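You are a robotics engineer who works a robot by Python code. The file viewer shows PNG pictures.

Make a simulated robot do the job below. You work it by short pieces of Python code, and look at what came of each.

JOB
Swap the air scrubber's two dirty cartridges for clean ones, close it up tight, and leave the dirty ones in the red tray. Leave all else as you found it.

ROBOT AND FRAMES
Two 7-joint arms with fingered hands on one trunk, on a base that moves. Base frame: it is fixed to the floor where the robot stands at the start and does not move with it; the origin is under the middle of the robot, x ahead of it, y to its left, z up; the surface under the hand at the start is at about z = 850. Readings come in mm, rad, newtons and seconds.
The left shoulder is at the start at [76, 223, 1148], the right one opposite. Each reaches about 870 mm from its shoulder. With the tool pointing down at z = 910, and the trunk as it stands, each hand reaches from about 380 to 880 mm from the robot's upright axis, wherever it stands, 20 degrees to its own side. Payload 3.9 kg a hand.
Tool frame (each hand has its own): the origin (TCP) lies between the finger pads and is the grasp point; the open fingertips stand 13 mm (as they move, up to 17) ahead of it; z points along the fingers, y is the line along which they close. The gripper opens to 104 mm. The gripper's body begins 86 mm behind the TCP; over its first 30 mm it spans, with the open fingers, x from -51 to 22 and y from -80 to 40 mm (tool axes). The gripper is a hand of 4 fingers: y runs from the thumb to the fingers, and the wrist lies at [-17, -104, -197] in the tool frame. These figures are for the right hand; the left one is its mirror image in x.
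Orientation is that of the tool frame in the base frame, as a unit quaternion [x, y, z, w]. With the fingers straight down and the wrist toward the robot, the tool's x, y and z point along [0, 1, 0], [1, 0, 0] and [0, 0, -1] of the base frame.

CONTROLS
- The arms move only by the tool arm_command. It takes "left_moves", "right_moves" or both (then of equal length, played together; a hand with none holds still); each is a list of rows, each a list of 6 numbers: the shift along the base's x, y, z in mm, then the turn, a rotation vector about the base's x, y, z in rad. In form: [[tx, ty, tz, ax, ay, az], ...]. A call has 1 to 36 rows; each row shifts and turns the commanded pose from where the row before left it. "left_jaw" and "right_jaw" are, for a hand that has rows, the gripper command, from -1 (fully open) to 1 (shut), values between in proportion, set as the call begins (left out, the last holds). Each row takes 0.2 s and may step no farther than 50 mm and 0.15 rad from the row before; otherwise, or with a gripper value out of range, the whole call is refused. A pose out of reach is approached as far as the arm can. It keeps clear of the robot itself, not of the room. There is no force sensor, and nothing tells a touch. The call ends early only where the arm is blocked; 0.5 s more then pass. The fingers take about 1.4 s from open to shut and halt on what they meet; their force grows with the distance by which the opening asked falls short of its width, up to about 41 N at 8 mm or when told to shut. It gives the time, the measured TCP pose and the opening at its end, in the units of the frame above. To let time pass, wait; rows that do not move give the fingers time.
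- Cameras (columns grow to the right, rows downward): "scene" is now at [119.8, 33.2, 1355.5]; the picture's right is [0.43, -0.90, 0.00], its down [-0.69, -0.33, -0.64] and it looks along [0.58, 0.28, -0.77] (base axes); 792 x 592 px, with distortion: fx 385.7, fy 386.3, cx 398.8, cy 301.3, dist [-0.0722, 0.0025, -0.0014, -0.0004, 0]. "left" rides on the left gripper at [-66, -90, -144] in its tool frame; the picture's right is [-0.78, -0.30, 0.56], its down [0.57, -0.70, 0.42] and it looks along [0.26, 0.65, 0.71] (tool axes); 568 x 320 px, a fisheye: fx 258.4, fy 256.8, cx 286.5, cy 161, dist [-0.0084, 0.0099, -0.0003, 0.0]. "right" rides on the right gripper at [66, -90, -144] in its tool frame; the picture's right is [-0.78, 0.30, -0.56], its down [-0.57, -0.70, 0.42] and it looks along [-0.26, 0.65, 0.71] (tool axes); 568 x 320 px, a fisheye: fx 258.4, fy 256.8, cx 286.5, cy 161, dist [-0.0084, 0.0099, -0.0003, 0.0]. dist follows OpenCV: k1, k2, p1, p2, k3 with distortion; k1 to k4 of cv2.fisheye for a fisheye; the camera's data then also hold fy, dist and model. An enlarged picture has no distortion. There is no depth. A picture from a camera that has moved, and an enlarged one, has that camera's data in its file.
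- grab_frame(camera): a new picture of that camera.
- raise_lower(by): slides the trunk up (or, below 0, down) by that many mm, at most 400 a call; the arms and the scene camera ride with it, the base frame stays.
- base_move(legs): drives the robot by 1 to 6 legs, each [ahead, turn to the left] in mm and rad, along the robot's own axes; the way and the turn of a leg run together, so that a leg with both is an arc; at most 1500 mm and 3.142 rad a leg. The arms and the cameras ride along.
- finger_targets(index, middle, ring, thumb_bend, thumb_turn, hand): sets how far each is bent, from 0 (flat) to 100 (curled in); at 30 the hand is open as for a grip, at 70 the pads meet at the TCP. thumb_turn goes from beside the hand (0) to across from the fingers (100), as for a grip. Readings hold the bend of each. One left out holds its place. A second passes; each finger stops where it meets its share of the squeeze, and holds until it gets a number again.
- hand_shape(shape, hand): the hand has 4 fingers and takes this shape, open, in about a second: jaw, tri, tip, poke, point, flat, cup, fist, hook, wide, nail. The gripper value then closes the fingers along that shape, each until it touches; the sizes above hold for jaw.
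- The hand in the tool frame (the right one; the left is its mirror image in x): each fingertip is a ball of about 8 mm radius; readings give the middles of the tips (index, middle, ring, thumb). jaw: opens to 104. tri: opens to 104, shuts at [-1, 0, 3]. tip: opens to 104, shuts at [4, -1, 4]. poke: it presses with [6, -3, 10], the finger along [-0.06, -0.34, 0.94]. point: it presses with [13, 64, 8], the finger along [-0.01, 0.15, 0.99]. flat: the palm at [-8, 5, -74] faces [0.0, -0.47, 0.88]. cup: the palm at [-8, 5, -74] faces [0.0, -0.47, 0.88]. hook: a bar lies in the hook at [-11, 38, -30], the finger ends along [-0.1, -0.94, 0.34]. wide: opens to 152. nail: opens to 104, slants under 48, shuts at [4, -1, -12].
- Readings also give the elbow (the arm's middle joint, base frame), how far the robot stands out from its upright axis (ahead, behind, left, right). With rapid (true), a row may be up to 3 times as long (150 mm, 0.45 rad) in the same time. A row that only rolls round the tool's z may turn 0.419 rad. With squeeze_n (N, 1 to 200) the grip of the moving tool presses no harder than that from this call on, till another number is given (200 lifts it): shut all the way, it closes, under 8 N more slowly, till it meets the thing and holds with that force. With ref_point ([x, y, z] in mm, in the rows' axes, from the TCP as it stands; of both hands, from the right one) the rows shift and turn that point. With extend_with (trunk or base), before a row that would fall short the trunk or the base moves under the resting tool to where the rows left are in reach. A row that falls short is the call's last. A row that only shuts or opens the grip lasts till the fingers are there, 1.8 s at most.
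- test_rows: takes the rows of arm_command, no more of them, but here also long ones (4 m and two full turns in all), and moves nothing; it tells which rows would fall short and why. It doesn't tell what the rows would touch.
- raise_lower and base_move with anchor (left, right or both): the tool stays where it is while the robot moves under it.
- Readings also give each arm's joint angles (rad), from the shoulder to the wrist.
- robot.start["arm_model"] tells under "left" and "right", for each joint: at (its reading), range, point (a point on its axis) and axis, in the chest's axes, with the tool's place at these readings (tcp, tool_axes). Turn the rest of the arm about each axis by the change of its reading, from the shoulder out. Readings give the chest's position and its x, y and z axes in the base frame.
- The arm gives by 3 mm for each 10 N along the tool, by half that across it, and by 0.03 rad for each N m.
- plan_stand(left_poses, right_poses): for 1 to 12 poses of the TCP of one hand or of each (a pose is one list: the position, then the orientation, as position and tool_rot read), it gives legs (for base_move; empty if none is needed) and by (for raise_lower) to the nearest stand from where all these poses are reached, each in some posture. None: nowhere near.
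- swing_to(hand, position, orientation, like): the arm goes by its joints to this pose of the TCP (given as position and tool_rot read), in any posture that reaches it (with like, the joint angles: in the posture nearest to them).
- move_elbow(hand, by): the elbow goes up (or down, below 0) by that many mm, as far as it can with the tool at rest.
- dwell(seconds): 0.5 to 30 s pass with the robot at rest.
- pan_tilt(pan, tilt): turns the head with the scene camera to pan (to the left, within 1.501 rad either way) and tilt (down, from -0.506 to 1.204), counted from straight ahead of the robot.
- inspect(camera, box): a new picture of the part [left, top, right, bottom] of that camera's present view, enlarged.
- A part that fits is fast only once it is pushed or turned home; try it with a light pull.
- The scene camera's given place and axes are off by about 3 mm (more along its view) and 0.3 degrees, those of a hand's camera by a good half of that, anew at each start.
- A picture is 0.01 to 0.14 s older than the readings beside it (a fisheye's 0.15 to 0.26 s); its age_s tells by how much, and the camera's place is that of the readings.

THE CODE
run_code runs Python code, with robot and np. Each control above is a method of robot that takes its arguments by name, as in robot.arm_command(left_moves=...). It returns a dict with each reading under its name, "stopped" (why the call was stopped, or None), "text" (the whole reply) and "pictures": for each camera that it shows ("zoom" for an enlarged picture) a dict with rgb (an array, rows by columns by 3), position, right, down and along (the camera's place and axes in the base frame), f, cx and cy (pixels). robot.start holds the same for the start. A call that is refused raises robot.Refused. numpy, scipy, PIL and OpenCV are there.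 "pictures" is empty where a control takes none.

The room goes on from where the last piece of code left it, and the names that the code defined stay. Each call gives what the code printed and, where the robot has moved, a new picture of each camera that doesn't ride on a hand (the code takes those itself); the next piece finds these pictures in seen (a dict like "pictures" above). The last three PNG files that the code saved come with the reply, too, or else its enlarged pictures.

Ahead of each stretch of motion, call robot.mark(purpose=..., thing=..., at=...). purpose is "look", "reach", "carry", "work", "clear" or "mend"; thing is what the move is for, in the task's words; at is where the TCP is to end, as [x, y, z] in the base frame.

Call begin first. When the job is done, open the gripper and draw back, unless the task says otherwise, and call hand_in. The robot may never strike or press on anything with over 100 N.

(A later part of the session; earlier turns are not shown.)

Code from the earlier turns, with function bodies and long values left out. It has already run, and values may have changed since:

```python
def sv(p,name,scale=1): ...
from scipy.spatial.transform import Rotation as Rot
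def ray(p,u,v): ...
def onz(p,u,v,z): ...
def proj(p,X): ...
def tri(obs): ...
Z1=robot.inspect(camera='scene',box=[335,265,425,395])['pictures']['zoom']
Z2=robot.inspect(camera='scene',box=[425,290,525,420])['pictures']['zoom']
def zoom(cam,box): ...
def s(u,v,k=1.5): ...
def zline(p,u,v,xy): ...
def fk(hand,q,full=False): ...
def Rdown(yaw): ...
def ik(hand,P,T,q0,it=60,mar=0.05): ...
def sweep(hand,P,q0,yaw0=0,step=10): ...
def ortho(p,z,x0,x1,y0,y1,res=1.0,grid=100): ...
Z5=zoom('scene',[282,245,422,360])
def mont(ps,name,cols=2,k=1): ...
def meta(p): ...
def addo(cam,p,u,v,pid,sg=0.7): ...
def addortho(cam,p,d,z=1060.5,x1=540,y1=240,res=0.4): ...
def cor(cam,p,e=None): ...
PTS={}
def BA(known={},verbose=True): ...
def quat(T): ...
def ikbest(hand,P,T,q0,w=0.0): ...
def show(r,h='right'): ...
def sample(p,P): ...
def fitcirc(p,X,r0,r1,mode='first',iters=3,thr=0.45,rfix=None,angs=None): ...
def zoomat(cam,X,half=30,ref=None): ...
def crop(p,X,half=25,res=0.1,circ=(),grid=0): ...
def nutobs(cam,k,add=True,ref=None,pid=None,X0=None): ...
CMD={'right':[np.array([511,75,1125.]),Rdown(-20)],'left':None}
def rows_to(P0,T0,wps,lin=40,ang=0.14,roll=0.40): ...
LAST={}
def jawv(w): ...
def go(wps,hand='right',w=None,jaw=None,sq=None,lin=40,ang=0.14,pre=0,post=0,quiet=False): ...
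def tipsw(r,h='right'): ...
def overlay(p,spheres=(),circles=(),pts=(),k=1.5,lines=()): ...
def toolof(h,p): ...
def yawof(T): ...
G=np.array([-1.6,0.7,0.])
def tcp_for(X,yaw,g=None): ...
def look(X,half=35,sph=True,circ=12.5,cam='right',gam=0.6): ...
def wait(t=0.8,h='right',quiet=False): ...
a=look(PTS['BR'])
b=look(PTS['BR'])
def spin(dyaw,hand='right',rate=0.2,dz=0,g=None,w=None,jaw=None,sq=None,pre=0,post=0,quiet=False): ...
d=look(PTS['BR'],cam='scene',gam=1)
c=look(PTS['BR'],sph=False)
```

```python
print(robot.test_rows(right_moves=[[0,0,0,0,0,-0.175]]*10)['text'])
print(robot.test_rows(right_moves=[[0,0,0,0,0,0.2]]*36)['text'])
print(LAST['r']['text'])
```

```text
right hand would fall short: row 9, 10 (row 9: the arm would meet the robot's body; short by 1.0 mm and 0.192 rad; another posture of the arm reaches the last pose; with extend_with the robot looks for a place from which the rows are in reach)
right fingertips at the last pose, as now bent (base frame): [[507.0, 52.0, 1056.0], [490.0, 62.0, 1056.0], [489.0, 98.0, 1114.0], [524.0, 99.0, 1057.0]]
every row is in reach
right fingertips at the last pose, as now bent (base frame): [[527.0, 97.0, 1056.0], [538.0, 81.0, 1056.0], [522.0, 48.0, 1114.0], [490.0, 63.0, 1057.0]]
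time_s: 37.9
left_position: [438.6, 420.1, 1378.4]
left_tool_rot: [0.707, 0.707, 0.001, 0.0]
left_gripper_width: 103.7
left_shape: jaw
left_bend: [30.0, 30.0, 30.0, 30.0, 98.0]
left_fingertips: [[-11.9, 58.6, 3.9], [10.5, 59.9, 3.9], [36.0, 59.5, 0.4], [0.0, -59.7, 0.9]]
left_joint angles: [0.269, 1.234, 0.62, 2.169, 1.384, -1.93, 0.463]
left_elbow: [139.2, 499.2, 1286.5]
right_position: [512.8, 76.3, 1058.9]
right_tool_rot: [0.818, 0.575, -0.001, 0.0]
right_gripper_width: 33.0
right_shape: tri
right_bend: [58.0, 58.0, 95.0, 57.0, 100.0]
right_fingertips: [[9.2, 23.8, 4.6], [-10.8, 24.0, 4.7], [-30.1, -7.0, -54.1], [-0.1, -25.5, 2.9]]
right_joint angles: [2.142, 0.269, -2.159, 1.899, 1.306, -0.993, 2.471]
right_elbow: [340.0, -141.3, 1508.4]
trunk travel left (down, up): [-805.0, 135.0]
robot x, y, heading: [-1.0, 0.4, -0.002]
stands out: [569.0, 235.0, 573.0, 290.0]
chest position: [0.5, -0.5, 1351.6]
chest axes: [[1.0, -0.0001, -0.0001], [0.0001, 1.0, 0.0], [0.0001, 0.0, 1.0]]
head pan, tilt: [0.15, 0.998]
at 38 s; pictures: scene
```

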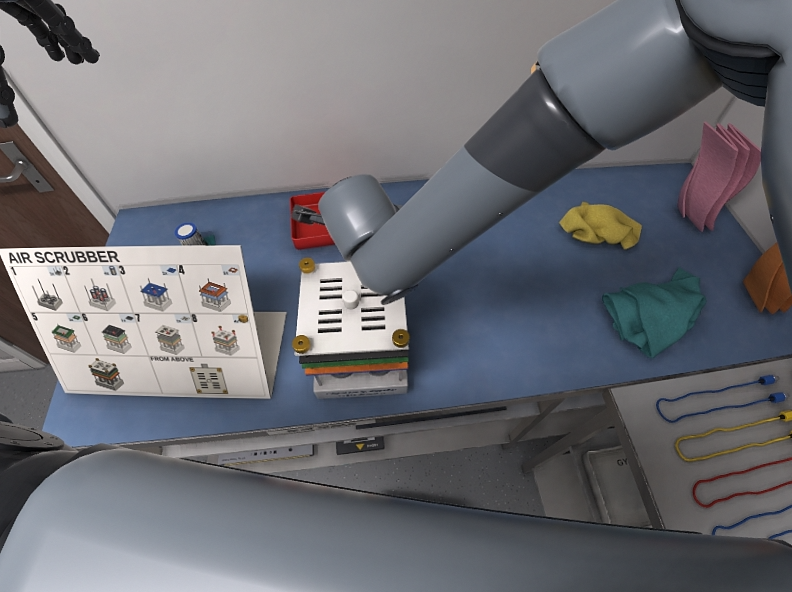

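```python
print(robot.test_rows(right_moves=[[0,0,0,0,0,2*np.pi/32]]*32,ref_point=list(CMD['right'][1]@G))['text'])
ref0=zoomat('right',PTS['BR'],45)
r=go([],jaw=1,sq=10)
r=spin(360,rate=0.2,dz=0)
r=go([],w=30)
wait(0.6)
ref1=zoomat('right',PTS['BR'],45)
mont([ref0,ref1],'a.png',2,1.5)
ims=[nutobs('right','BR',False),nutobs('right','BL',False)]
```

```text
every row is in reach
right fingertips at the last pose, as now bent (base frame): [[537.0, 77.0, 1056.0], [530.0, 58.0, 1056.0], [495.0, 51.0, 1114.0], [488.0, 85.0, 1057.0]]
t 39.0 stop None pos [510.4, 78.9, 1059.5] yaw -19.79 zax [-1.6 -1.2] w 16.7 tips [[7.7, 16.1, 4.0], [-10.7, 16.1, 4.0], [-30.4, -7.0, -56.9], [-0.6, -17.3, 2.7]] q [2.142, 0.269, -2.159, 1.899, 1.306, -0.993, 2.47] elb [340.0, -141.3, 1508.4] chest [0.2, 0.1, 1353.3]
t 45.9 stop None pos [510.7, 78.5, 1059.9] yaw -19.70 zax [ 2.8 -0.5] w 16.9 tips [[7.7, 16.1, 4.0], [-11.0, 15.4, 3.2], [-29.8, -4.7, -63.7], [-0.5, -17.5, 2.0]] q [1.977, 0.321, -1.955, 1.524, -1.766, 1.14, -1.112] elb [361.6, -164.3, 1471.9] chest [0.1, -0.2, 1353.1]
t 47.4 stop None pos [510.7, 78.8, 1059.4] yaw -20.04 zax [0. 0.] w 31.0 tips [[8.9, 22.2, 4.2], [-11.0, 22.6, 3.8], [-30.5, -6.5, -54.4], [0.3, -24.5, 2.3]] q [1.977, 0.321, -1.955, 1.524, -1.765, 1.141, -1.108] elb [361.6, -164.3, 1471.9] chest [0.5, 0.1, 1353.1]
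t 48.0 stop None pos [510.7, 78.7, 1059.5] yaw -20.04 zax [ 2.8 -0.5] w 31.0 tips [[8.9, 22.2, 4.2], [-11.0, 22.6, 3.8], [-30.3, -7.2, -54.5], [0.3, -24.5, 2.3]] q [1.977, 0.321, -1.955, 1.524, -1.765, 1.141, -1.108] elb [361.6, -164.3, 1471.9] chest [0.4, 0.1, 1353.1]
right BR [ 510.77   75.2  1061.4 ] d [-0.77 -0.06  0.  ] r 12.28 inl 0.61
right BL [ 480.26  216.23 1060.78] d [-1.03 -0.02  0.  ] r 12.04 inl 0.66
at 48 s; pictures: scene, a.png
```

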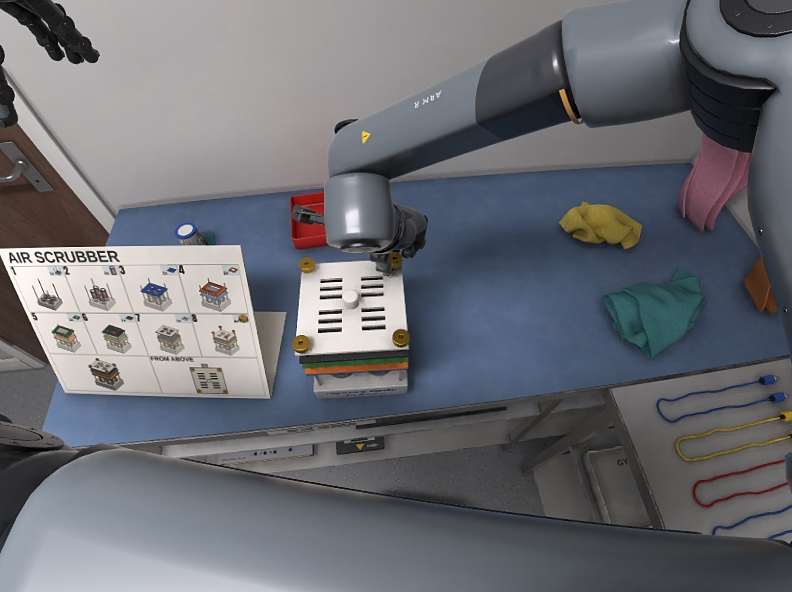

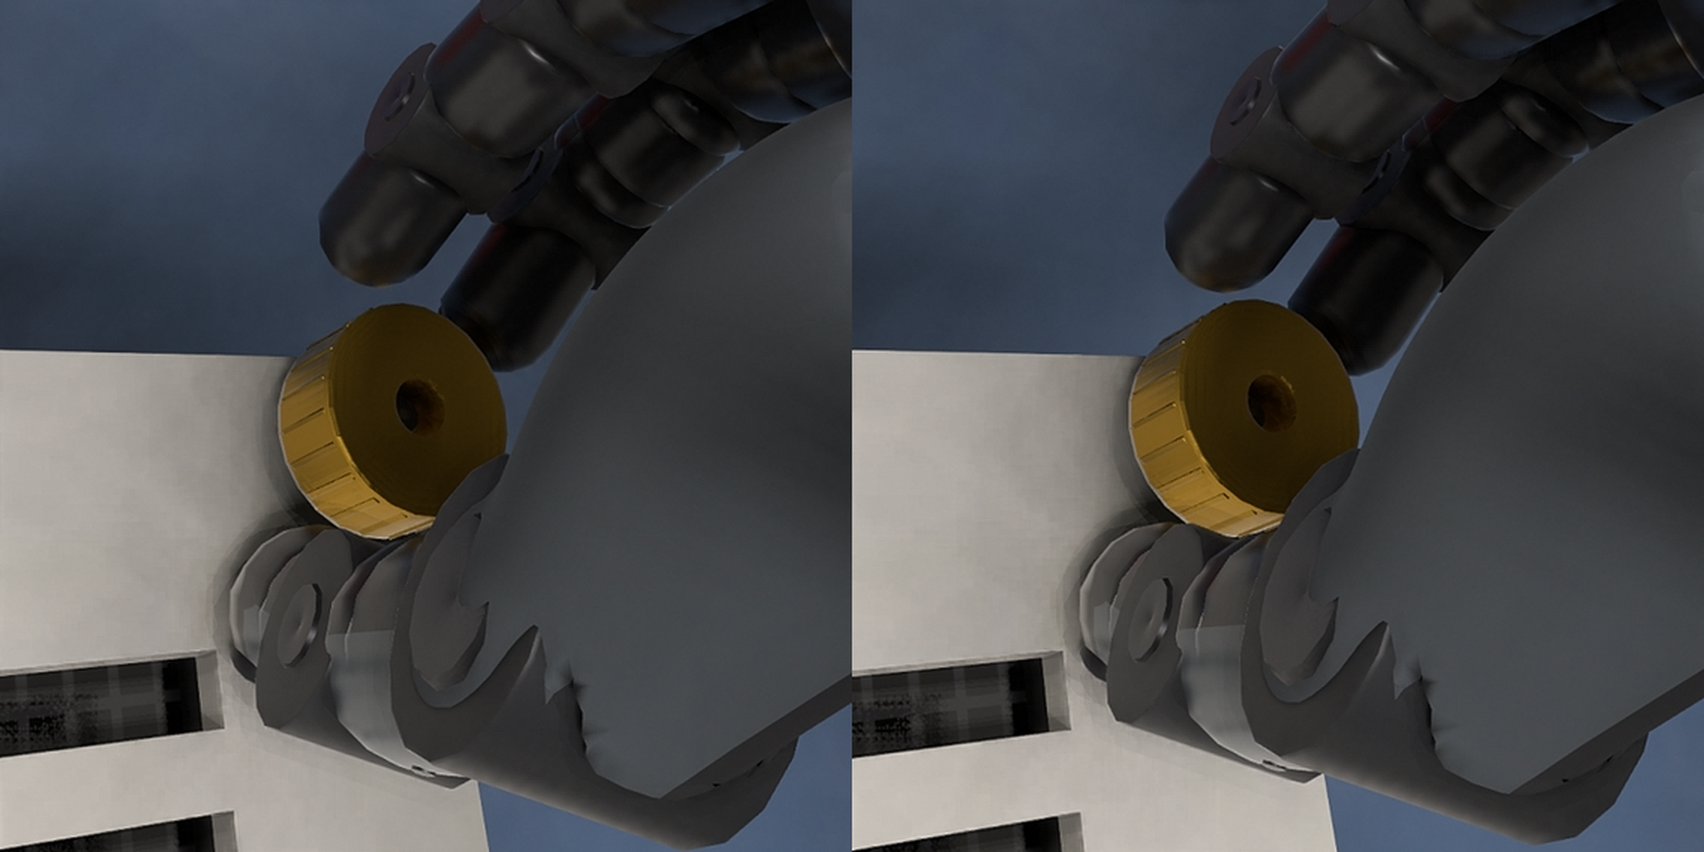

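```python
def scene_nuts(keys=('BR','BL','FL','FR'),name='a.png',dzs={}):
    z=zoom('scene',[285,245,420,362]); pc=cor('scene',z); out={}; ims=[]
    for k in keys:
        X0=PTS[k]+[0,0,dzs.get(k,0)]
        X,rr,fr=fitcirc(pc,X0,9,15); uv=proj(pc,X)[0]; zz,e=zline(pc,uv[0],uv[1],PTS[k]); out[k]=zz-PTS[k][2]
        print(k,'dxy',(X-X0)[:2],'dz %.2f lat %.2f r %.2f inl %.2f'%(zz-PTS[k][2],e,rr,fr)); ims.append(crop(pc,X0,20,0.1,[(X,rr)]))
    if name: mont(ims,name,4)
    return out
scene_nuts()
sv(zoomat('scene',PTS['BR'],35),'b.png')
```

```text
BR dxy [1.07 0.3 ] dz 1.38 lat 0.13 r 12.37 inl 0.69
BL dxy [ 0.06 -0.03] dz 0.06 lat 0.06 r 12.07 inl 0.73
FL dxy [0.27 0.03] dz 0.41 lat 0.15 r 12.07 inl 0.77
FR dxy [-0.05  0.3 ] dz 0.02 lat 0.31 r 12.08 inl 0.79
at 48 s; pictures: a.png, b.png
```

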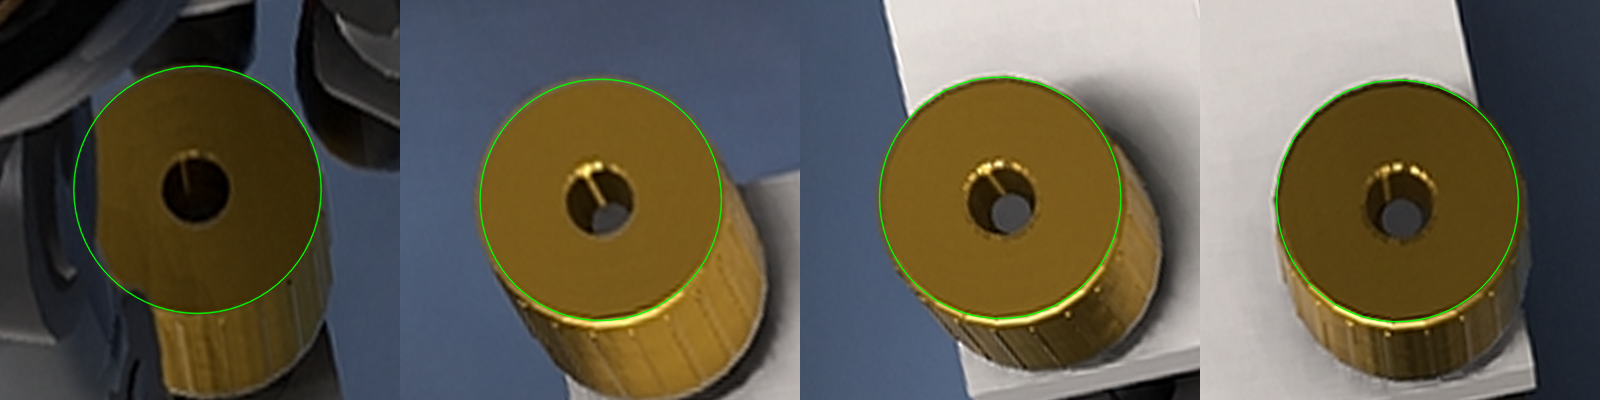

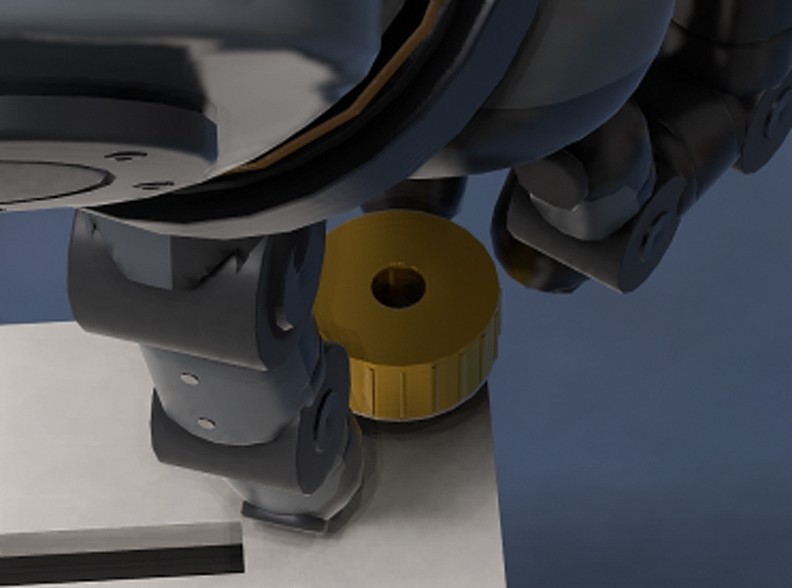

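```python
def cur(h='right'): return CMD[h][0].copy()
def up(dz,h='right',**k): return go([(cur(h)+[0,0,dz],None)],hand=h,**k)
r=spin(-360,rate=0.4,quiet=True)
r=up(1.0,jaw=1,sq=10,post=4)
r=spin(360,rate=0.25)
r=up(3.0)
wait(0.5)
scene_nuts(dzs={'BR':3})
sv(zoomat('scene',PTS['BR'],35),'b.png')
sv(zoomat('right',PTS['BR'],45),'c.png',1.5)
```

```text
t 54.9 stop None pos [509.8, 78.0, 1060.6] yaw 36.25 zax [-3.5  6.3] w 17.6 tips [[8.5, 12.8, 2.8], [-11.5, 15.9, 3.6], [-29.6, -5.4, -64.1], [0.3, -17.9, 3.2]] q [2.274, 0.337, -2.56, 1.822, -0.218, -0.178, 3.026] elb [322.6, -161.1, 1542.4] chest [-0.3, 1.5, 1351.6]
t 60.5 stop None pos [509.9, 78.3, 1061.1] yaw 36.25 zax [-3.5  6.3] w 18.0 tips [[7.9, 13.0, 4.2], [-11.9, 16.4, 3.1], [-29.7, -3.4, -65.5], [-0.4, -17.7, 1.6]] q [1.976, 0.574, -2.056, 1.688, -1.868, 0.45, -1.946] elb [357.6, -238.1, 1490.1] chest [-0.4, 0.9, 1354.6]
t 61.0 stop None pos [508.7, 78.7, 1062.0] yaw 36.25 zax [-5.3  7.2] w 17.9 tips [[7.9, 13.0, 4.2], [-11.2, 16.0, 3.4], [-29.7, -3.4, -65.5], [-0.4, -17.7, 1.6]] q [1.977, 0.579, -2.058, 1.689, -1.861, 0.447, -1.955] elb [355.9, -237.3, 1494.7] chest [-0.1, 2.1, 1352.9]
t 61.5 stop None pos [508.6, 78.7, 1062.1] yaw 36.41 zax [-5.3  7.2] w 17.9 tips [[7.9, 13.0, 4.2], [-11.2, 16.0, 3.4], [-29.7, -3.4, -65.5], [-0.4, -17.7, 1.6]] q [1.976, 0.579, -2.058, 1.689, -1.859, 0.447, -1.955] elb [355.7, -238.0, 1493.8] chest [-0.4, 2.0, 1353.0]
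BR dxy [-1.96  1.43] dz 0.93 lat 1.68 r 10.04 inl 0.40
BL dxy [ 0.03 -0.08] dz -0.01 lat 0.13 r 12.10 inl 0.74
FL dxy [0.29 0.01] dz 0.40 lat 0.20 r 12.10 inl 0.73
FR dxy [-0.06  0.32] dz -0.01 lat 0.28 r 12.09 inl 0.76
at 62 s; pictures: scene, a.png, b.png, c.png
```

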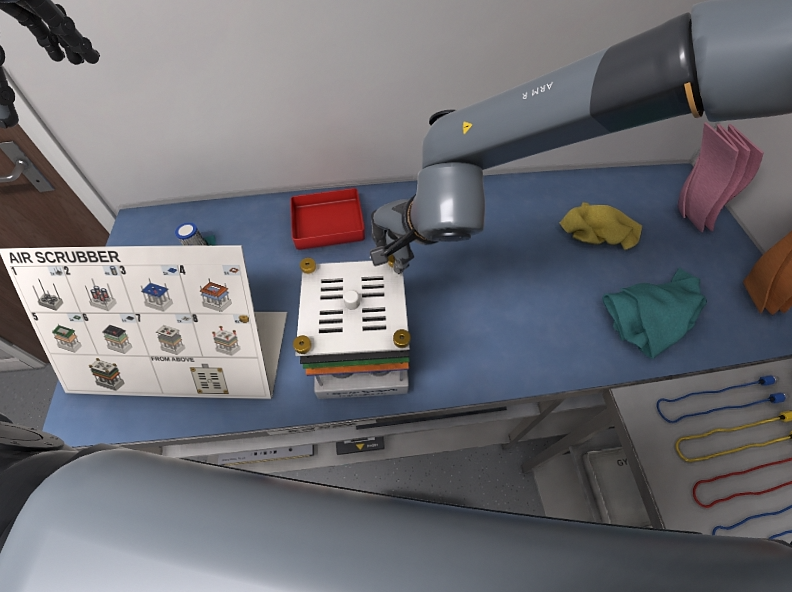

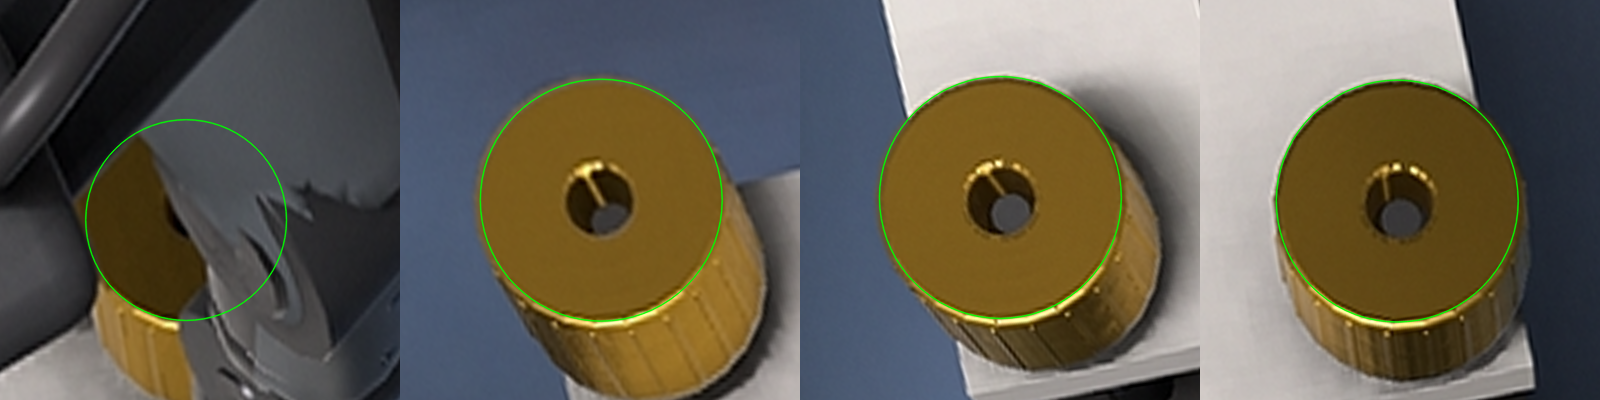

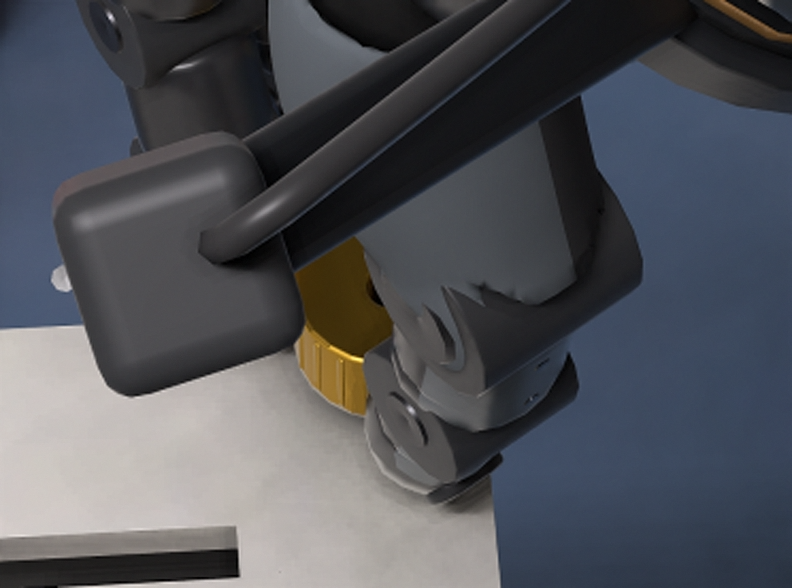

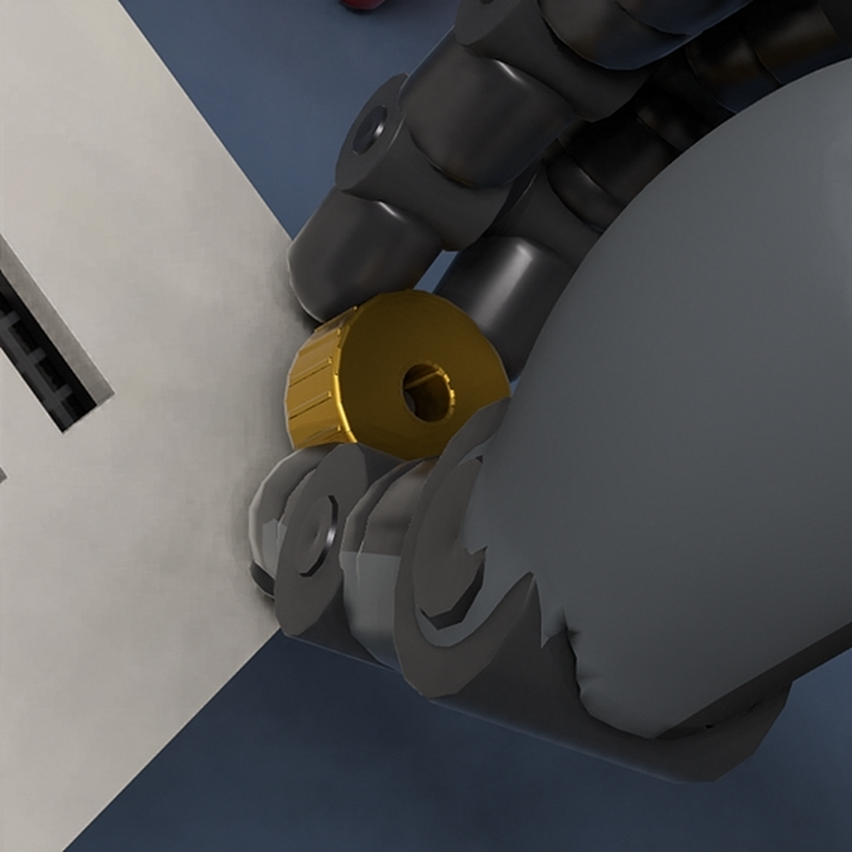

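```python
import re
def tr(rows,hand='right',**k):
    g=robot.test_rows(**{hand+'_moves':[[float(x) for x in r_] for r_ in rows]},**k); t=g['text']
    if 'every row is in reach' in t: return None,t
    m=re.search(r'row (\d+)',t); return int(m.group(1)),t
def resync(h='right'):
    r=LAST['r']; tips=np.array(r[h+'_fingertips']); acc=[]
    for k in range(5):
        d=k*0.2; g=robot.test_rows(**{h+'_moves':[[d,d,d,0,0,0]]})
        acc.append(np.array(g[h+' fingertips at the last pose, as now bent (base frame)'])-d)
    W=np.mean(acc,0); T=Rot.from_quat(r[h+'_tool_rot']).as_matrix()
    P=(W-tips@T.T).mean(0); CMD[h]=[P,T]; print('resync',P,yawof(T),T[:2,2]*1000,'spread',(W-tips@T.T).std(0))
resync()
print(tr([[0,0,0,0,0,0.25]]*20)[1]); 
for rate in (0.2,0.3,0.4): print(rate,tr([[0,0,0,0,0,-rate]]*min(36,int(10/rate)))[1])
```

```text
resync [ 509.98   77.1  1063.7 ] 36.40887938095274 [-5.34  7.17] spread [0.2  0.32 0.25]
right hand would fall short: row 2, 3, 4, 5, 6, 7, 8, 9, 10, 11, 12, 13, 14 (row 2: joint 7 at its end (1 is at the shoulder); short by 0.0 mm and 0.087 rad; another posture of the arm reaches the last pose; with extend_with the robot looks for a place from which the rows are in reach)
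right fingertips at the last pose, as now bent (base frame): [[525.0, 76.0, 1060.0], [516.0, 59.0, 1060.0], [489.0, 55.0, 1129.0], [496.0, 88.0, 1062.0]]
0.2 every row is in reach
right fingertips at the last pose, as now bent (base frame): [[525.0, 81.0, 1060.0], [522.0, 62.0, 1060.0], [498.0, 49.0, 1129.0], [493.0, 82.0, 1062.0]]
0.3 right hand would fall short: row 29, 30, 31, 32, 33 (row 29: the arm would meet the robot's body; short by 0.0 mm and 0.07 rad; another posture of the arm reaches the last pose; with extend_with the robot looks for a place from which the rows are in reach)
right fingertips at the last pose, as now bent (base frame): [[499.0, 67.0, 1060.0], [493.0, 85.0, 1060.0], [509.0, 108.0, 1129.0], [528.0, 80.0, 1062.0]]
0.4 right hand would fall short: row 17, 22, 23, 24, 25 (row 17: the arm would meet the robot's body; short by 0.0 mm and 0.244 rad; another posture of the arm reaches the last pose; with extend_with the robot looks for a place from which the rows are in reach)
right fingertips at the last pose, as now bent (base frame): [[498.0, 68.0, 1060.0], [494.0, 87.0, 1060.0], [513.0, 108.0, 1129.0], [528.0, 78.0, 1062.0]]
at 62 s; pictures: scene
```

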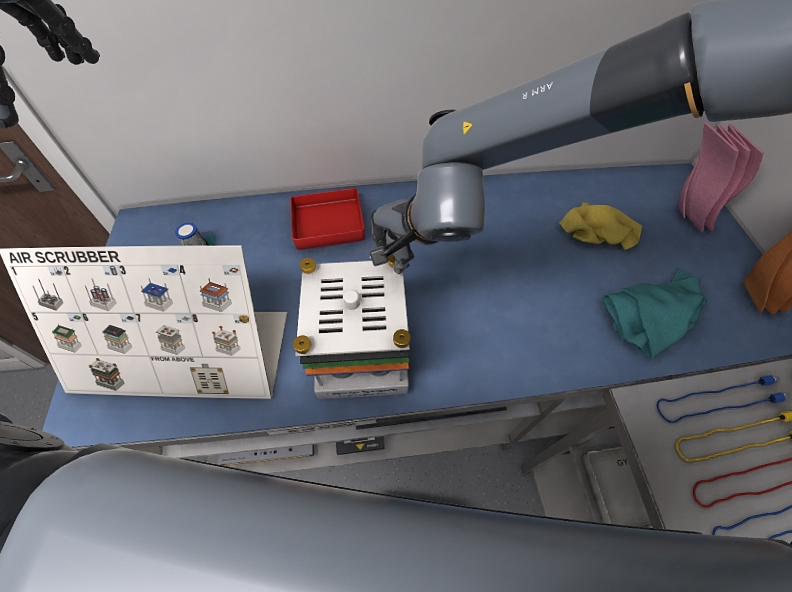

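```python
def check(r,hand):
    T=Rot.from_quat(r[hand+'_tool_rot']).as_matrix()
    ea=Rot.from_matrix(T@CMD[hand][1].T).magnitude(); ep=np.linalg.norm(np.array(r[hand+'_position'])-CMD[hand][0])
    if ea>0.06 or ep>7 or 'short' in r['text']:
        print('MISMATCH',ea,ep,[l for l in r['text'].split('\n') if 'short' in l]); raise RuntimeError('fell short')
def spin(dyaw,hand='right',rates=(0.25,0.2),g=None,w=None,jaw=None,sq=None,pre=0,post=0,quiet=False,first=None):
    g=G if g is None else g
    P0,T0=CMD[hand]; a=np.radians(dyaw); ref=[float(x) for x in T0@g]
    for rate in rates:
        n=max(1,int(np.ceil(abs(a)/rate-1e-6)))
        rows=([[float(x) for x in first]+[0,0,0]] if first is not None else [])+[[0.]*6]*pre+[[0,0,0,0,0,float(a/n)]]*n+[[0.]*6]*post
        if len(rows)>36: continue
        bad,t=tr(rows,hand,ref_point=ref)
        if bad is None: break
    else: raise RuntimeError(t)
    kw={hand+'_moves':rows,'ref_point':ref}
    if w is not None: kw[hand+'_jaw']=jawv(w)
    if jaw is not None: kw[hand+'_jaw']=jaw
    if sq is not None: kw['squeeze_n']=sq
    r=robot.arm_command(**kw); LAST['r']=r
    T=Rot.from_euler('z',a).as_matrix()@T0
    CMD[hand]=[P0+T0@g-T@g+(np.array(first) if first is not None else 0),T]
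    if not quiet or r['stopped']: show(r,hand)
    if r['stopped']: raise RuntimeError(r['stopped'])
    check(r,hand); return r
_go=go
def go(wps,hand='right',test=True,**k):
    if test and wps:
        rows,_,_=rows_to(*CMD[hand],wps,k.get('lin',40),k.get('ang',0.14)); bad,t=tr(rows,hand)
        if bad is not None: raise RuntimeError(t)
    r=_go(wps,hand,**k)
    if r['stopped']: raise RuntimeError(r['stopped'])
    check(r,hand); return r
p=robot.grab_frame(camera='right')['pictures']['right']; P,T=toolof('right',p); print(P,yawof(T),T[:2,2]*1000)
CMD['right'][1]=Rot.from_rotvec([0.005,0.0035,0]).as_matrix()@Rdown(36.3); print(CMD['right'][1][:2,2]*1000)
r=go([],w=30,quiet=True)
r=go([(tcp_for(np.r_[PTS['BR'][:2],1061.5],34),34)])
r=spin(-394+360-340,rates=(0.3,0.25,0.2))
```

```text
[ 508.12   79.56 1061.29] 36.49154168419047 [-7.63  7.  ]
[-3.5  5. ]
t 64.0 stop None pos [511.0, 77.9, 1062.4] yaw 33.95 zax [-4.5  0.1] w 30.7 tips [[9.1, 23.2, 3.6], [-11.1, 22.8, 4.4], [-29.9, -6.8, -54.4], [-0.4, -23.4, 2.1]] q [1.981, 0.567, -2.054, 1.688, -1.873, 0.48, -1.902] elb [354.0, -235.0, 1491.8] chest [0.2, 1.7, 1353.3]
t 69.3 stop None pos [511.1, 76.1, 1063.0] yaw 19.54 zax [-2.6  6.7] w 30.7 tips [[9.1, 23.2, 3.6], [-11.1, 22.8, 4.4], [-29.9, -6.8, -54.4], [-0.4, -23.4, 2.1]] q [2.356, 0.244, -2.546, 1.95, 0.442, -0.335, 2.745] elb [307.3, -124.4, 1555.2] chest [-0.6, 0.3, 1352.5]
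at 69 s; pictures: scene
```

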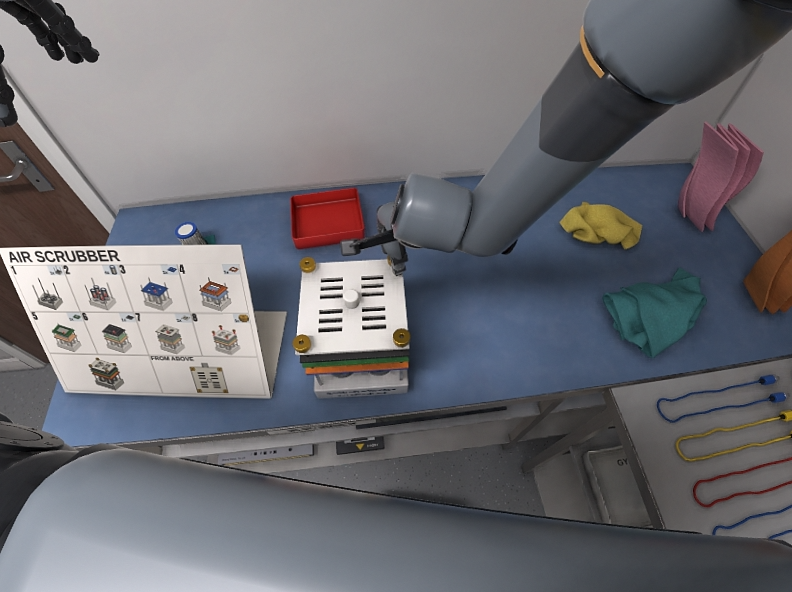

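```python
def pulltest(k,d=4.0):
    z0=LAST['r']['right_position'][2]; p0=robot.grab_frame(camera='right')['pictures']['right']
    r=up(d,post=2,quiet=True); p1=robot.grab_frame(camera='right')['pictures']['right']
    dz=r['right_position'][2]-z0; dzc=p1['position'][2]-p0['position'][2]
    print('pull: hand rose %.1f / cam %.1f of %.1f, w %.1f'%(dz,dzc,d,r['right_gripper_width'])); return dz,dzc
r=go([],jaw=1,sq=10)
r=spin(360,post=1)
za=zoomat('right',PTS['BR'],45)
pulltest('BR')
zb=zoomat('right',PTS['BR'],45)
mont([za,zb],'a.png',2,1.5)
```

```text
t 70.6 stop None pos [511.0, 76.5, 1061.2] yaw 19.95 zax [-1.1 -1.6] w 17.3 tips [[8.4, 16.5, 3.6], [-10.9, 16.0, 3.9], [-29.6, -6.4, -59.1], [0.3, -18.3, 3.3]] q [2.356, 0.239, -2.545, 1.95, 0.443, -0.337, 2.742] elb [306.9, -124.8, 1555.6] chest [-0.5, -0.6, 1352.8]
t 76.4 stop None pos [511.2, 77.0, 1062.2] yaw 20.11 zax [2.8 0.5] w 17.3 tips [[7.5, 14.6, 4.3], [-11.1, 15.3, 3.9], [-30.3, -5.5, -63.9], [-0.4, -16.9, 1.6]] q [1.963, 0.538, -1.981, 1.705, -1.965, 0.707, -1.618] elb [358.1, -224.5, 1485.7] chest [-0.3, -0.4, 1352.7]
pull: hand rose 1.1 / cam 2.2 of 4.0, w 17.2
at 77 s; pictures: scene, a.png
```

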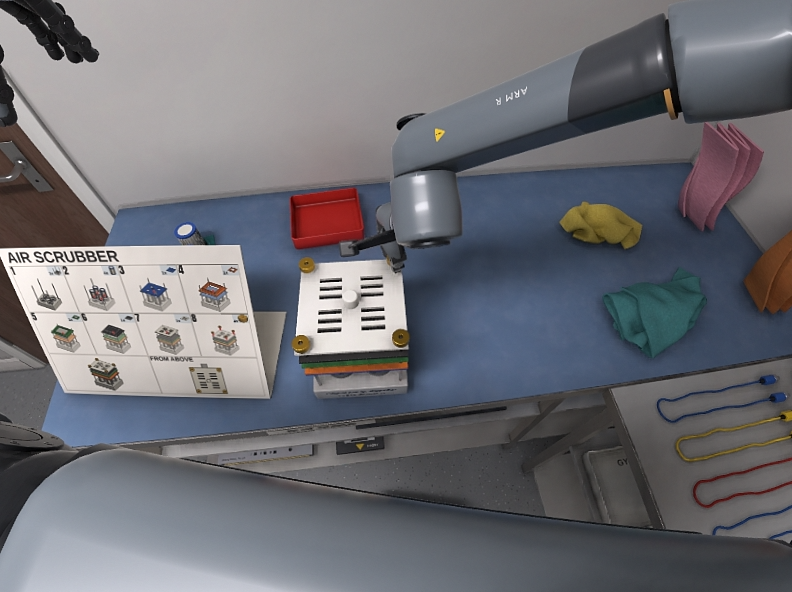

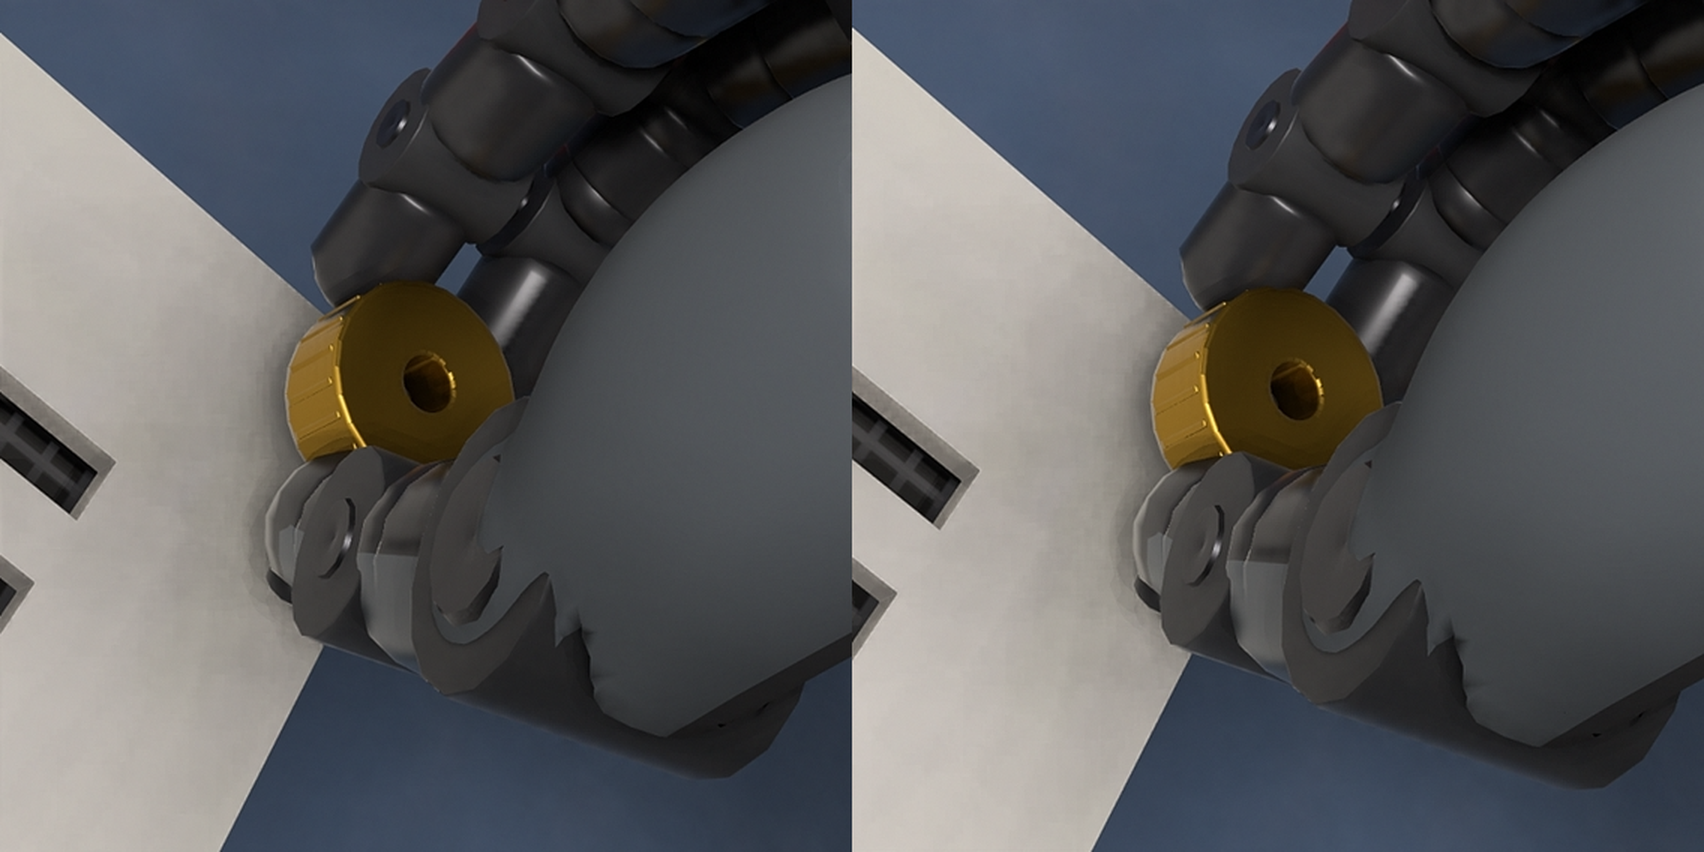

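```python
turns=3.5
for i in range(3):
    r=go([],w=30,quiet=True)
    r=spin(-360,rates=(0.35,0.3,0.25,0.2),first=(0,0,-3),quiet=True)
    r=go([],jaw=1,sq=10,quiet=True)
    r=spin(360,post=1); turns+=1
    za=zoomat('right',PTS['BR']+[0,0,5],45)
    dz,dzc=pulltest('BR'); print(turns)
    zb=zoomat('right',PTS['BR']+[0,0,5],45)
    if dz>2.5 or dzc>3.2: break
mont([za,zb],'a.png',2,1.5)
```

```text
t 90.6 stop None pos [510.6, 76.0, 1062.7] yaw 20.36 zax [0.6 4.4] w 17.0 tips [[8.7, 15.4, 3.7], [-10.9, 16.4, 4.6], [-30.0, -4.9, -64.6], [0.2, -16.0, 2.5]] q [1.958, 0.543, -1.979, 1.707, -1.969, 0.705, -1.618] elb [361.3, -229.2, 1486.2] chest [0.5, -0.5, 1352.3]
pull: hand rose 2.8 / cam 3.7 of 4.0, w 17.9
4.5
at 91 s; pictures: scene, a.png
```

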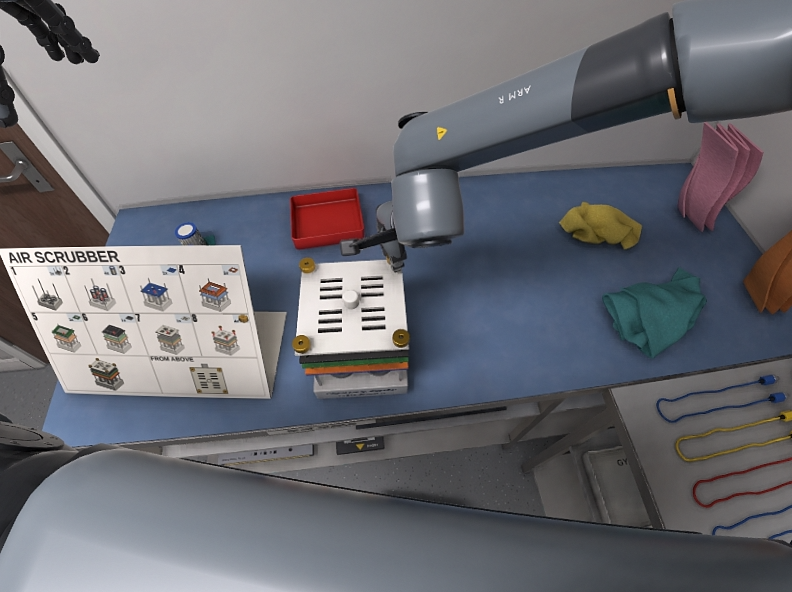

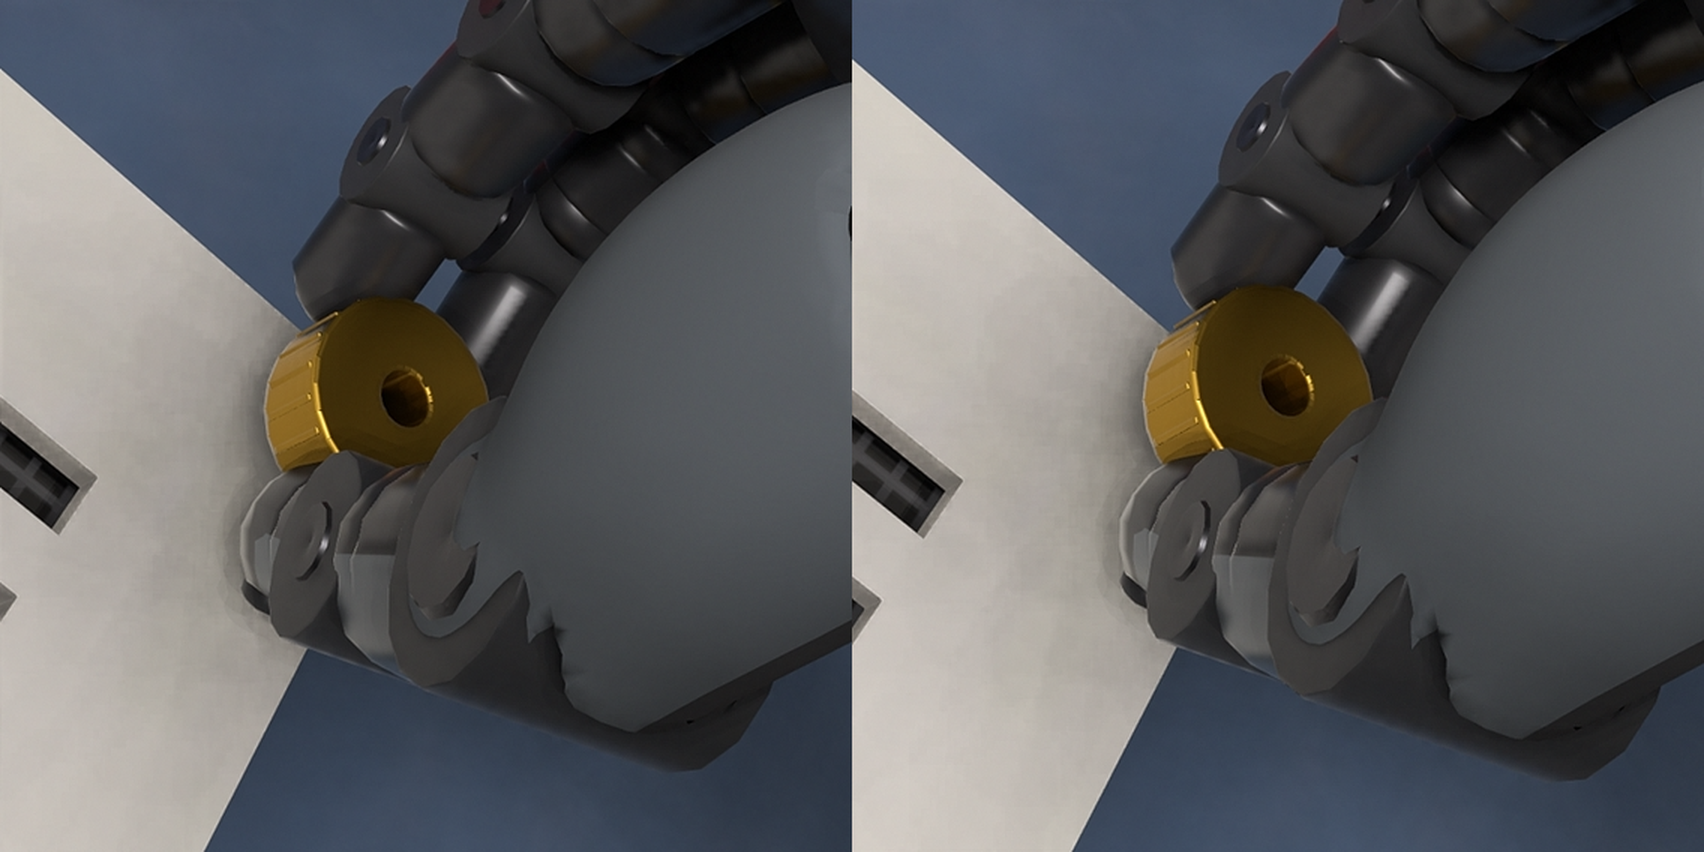

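```python
robot.mark(purpose='carry',thing='back right nut to the bench',at=[445,-210,864])
NP=np.array([PTS[k] for k in ('FL','FR','BR','BL')]); C=NP.mean(0)
dv=(NP[2]-NP[1]+NP[3]-NP[0])[:2]; du=(NP[1]-NP[0]+NP[2]-NP[3])[:2]
TH=np.degrees((np.arctan2(dv[1],dv[0])+np.arctan2(du[0],-du[1]))/2); print(C,TH,np.linalg.norm(dv)/2,np.linalg.norm(du)/2)
def B(u,w,z):
    t=np.radians(TH); return np.array([C[0]+u*np.sin(t)+w*np.cos(t),C[1]-u*np.cos(t)+w*np.sin(t),z])
def toB(X):
    t=np.radians(TH); d=np.array(X)[:2]-C[:2]; return np.array([d[0]*np.sin(t)-d[1]*np.cos(t),d[0]*np.cos(t)+d[1]*np.sin(t),X[2]])
Z2c=cor('scene',Z2); Z1c=cor('scene',Z1)
print('rod foot',zline(Z2c,*s(577,672),PTS['FR']),zline(Z1c,*s(510,705),PTS['FL']),'black',zline(Z2c,*s(690,313),PTS['FR']),'orange',zline(Z2c,*s(643,460),PTS['FR']))
def onw(p,u,v,w):
    o,d=ray(p,u,v); a=toB(o); b=toB(o+d); return a+(b-a)*(w-a[1])/(b[1]-a[1])
tb=toB(onz(Z2c,*s(400,700),894)); print('base top front',tb, 'bottom',onw(Z2c,*s(400,791),tb[1]),onw(Z2c,*s(200,750),tb[1]))
for n,u,v in [('lidT',792,276),('lidb',786,294),('blackT',753,379),('blackB',748,396),('greenT',731,443),('greenB',727,458),('orT',701,525),('orB',696,540),('blueB',692,553)]: print(n,onw(Z2c,*s(u,v),-82.5),onw(Z2c,*s(u,v),-82))
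print('lid corner',tri([(Z2c,*s(792,276)),(cor('scene',Z5),*s(1030,771))]),tri([(Z1c,*s(362,256)),(cor('scene',Z5),*s(150,826))]))
r=go([(cur()+[0,0,14],None,5),(cur()+[0,0,45],None,16)])
wait(0.5)
sv(zoomat('right',PTS['BR']+[0,0,25],55),'a.png',1.5); sv(zoomat('scene',PTS['BR']+[0,0,15],40),'b.png')
```

```text
[ 426.11  130.44 1061.05] 12.302638946168473 143.91424969755664 144.18945870094294
rod foot (np.float64(894.2011087960655), np.float64(0.5651773875991538)) (np.float64(893.7815464628939), np.float64(0.12649824945356505)) black (np.float64(1017.2653491245419), np.float64(0.4262234035525167)) orange (np.float64(972.7831078414381), np.float64(0.3595326722856485))
base top front [ 39.57 -85.33 894.  ] bottom [ 43.35 -85.33 854.66] [  1.27 -85.33 854.05]
lidT [  83.22  -82.5  1045.39] [  83.33  -82.   1044.74]
lidb [  83.3   -82.5  1040.79] [  83.41  -82.   1040.14]
blackT [  82.99  -82.5  1017.68] [  83.1   -82.   1016.97]
blackB [  83.15  -82.5  1012.87] [  83.27  -82.   1012.16]
greenT [ 83.16 -82.5  998.97] [ 83.27 -82.   998.23]
greenB [ 83.38 -82.5  994.46] [ 83.49 -82.   993.7 ]
orT [ 83.12 -82.5  972.87] [ 83.23 -82.   972.07]
orB [ 83.19 -82.5  967.85] [ 83.3  -82.   967.05]
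blueB [ 83.3  -82.5  963.46] [ 83.41 -82.   962.64]
lid corner (array([ 361.36,   31.73, 1047.8 ]), [0.17, 0.17]) (array([ 327.32,  193.94, 1045.56]), [0.0, 0.0])
t 92.8 stop None pos [508.5, 74.9, 1111.4] yaw 20.11 zax [0.7 4.4] w 17.9 tips [[8.7, 15.4, 3.7], [-10.9, 16.4, 4.6], [-30.0, -4.9, -64.6], [0.2, -16.0, 2.5]] q [2.044, 0.616, -1.957, 1.747, -1.836, 0.721, -1.721] elb [345.3, -241.6, 1516.0] chest [-1.0, 0.6, 1353.2]
t 93.3 stop None pos [510.9, 76.3, 1111.9] yaw 20.11 zax [0.7 4.4] w 17.9 tips [[8.7, 15.4, 3.7], [-10.9, 16.4, 4.6], [-30.0, -4.9, -64.6], [0.2, -16.0, 2.5]] q [2.042, 0.616, -1.957, 1.744, -1.834, 0.721, -1.724] elb [345.3, -241.6, 1516.0] chest [-0.9, 0.6, 1353.2]
at 93 s; pictures: scene, a.png, b.png
```

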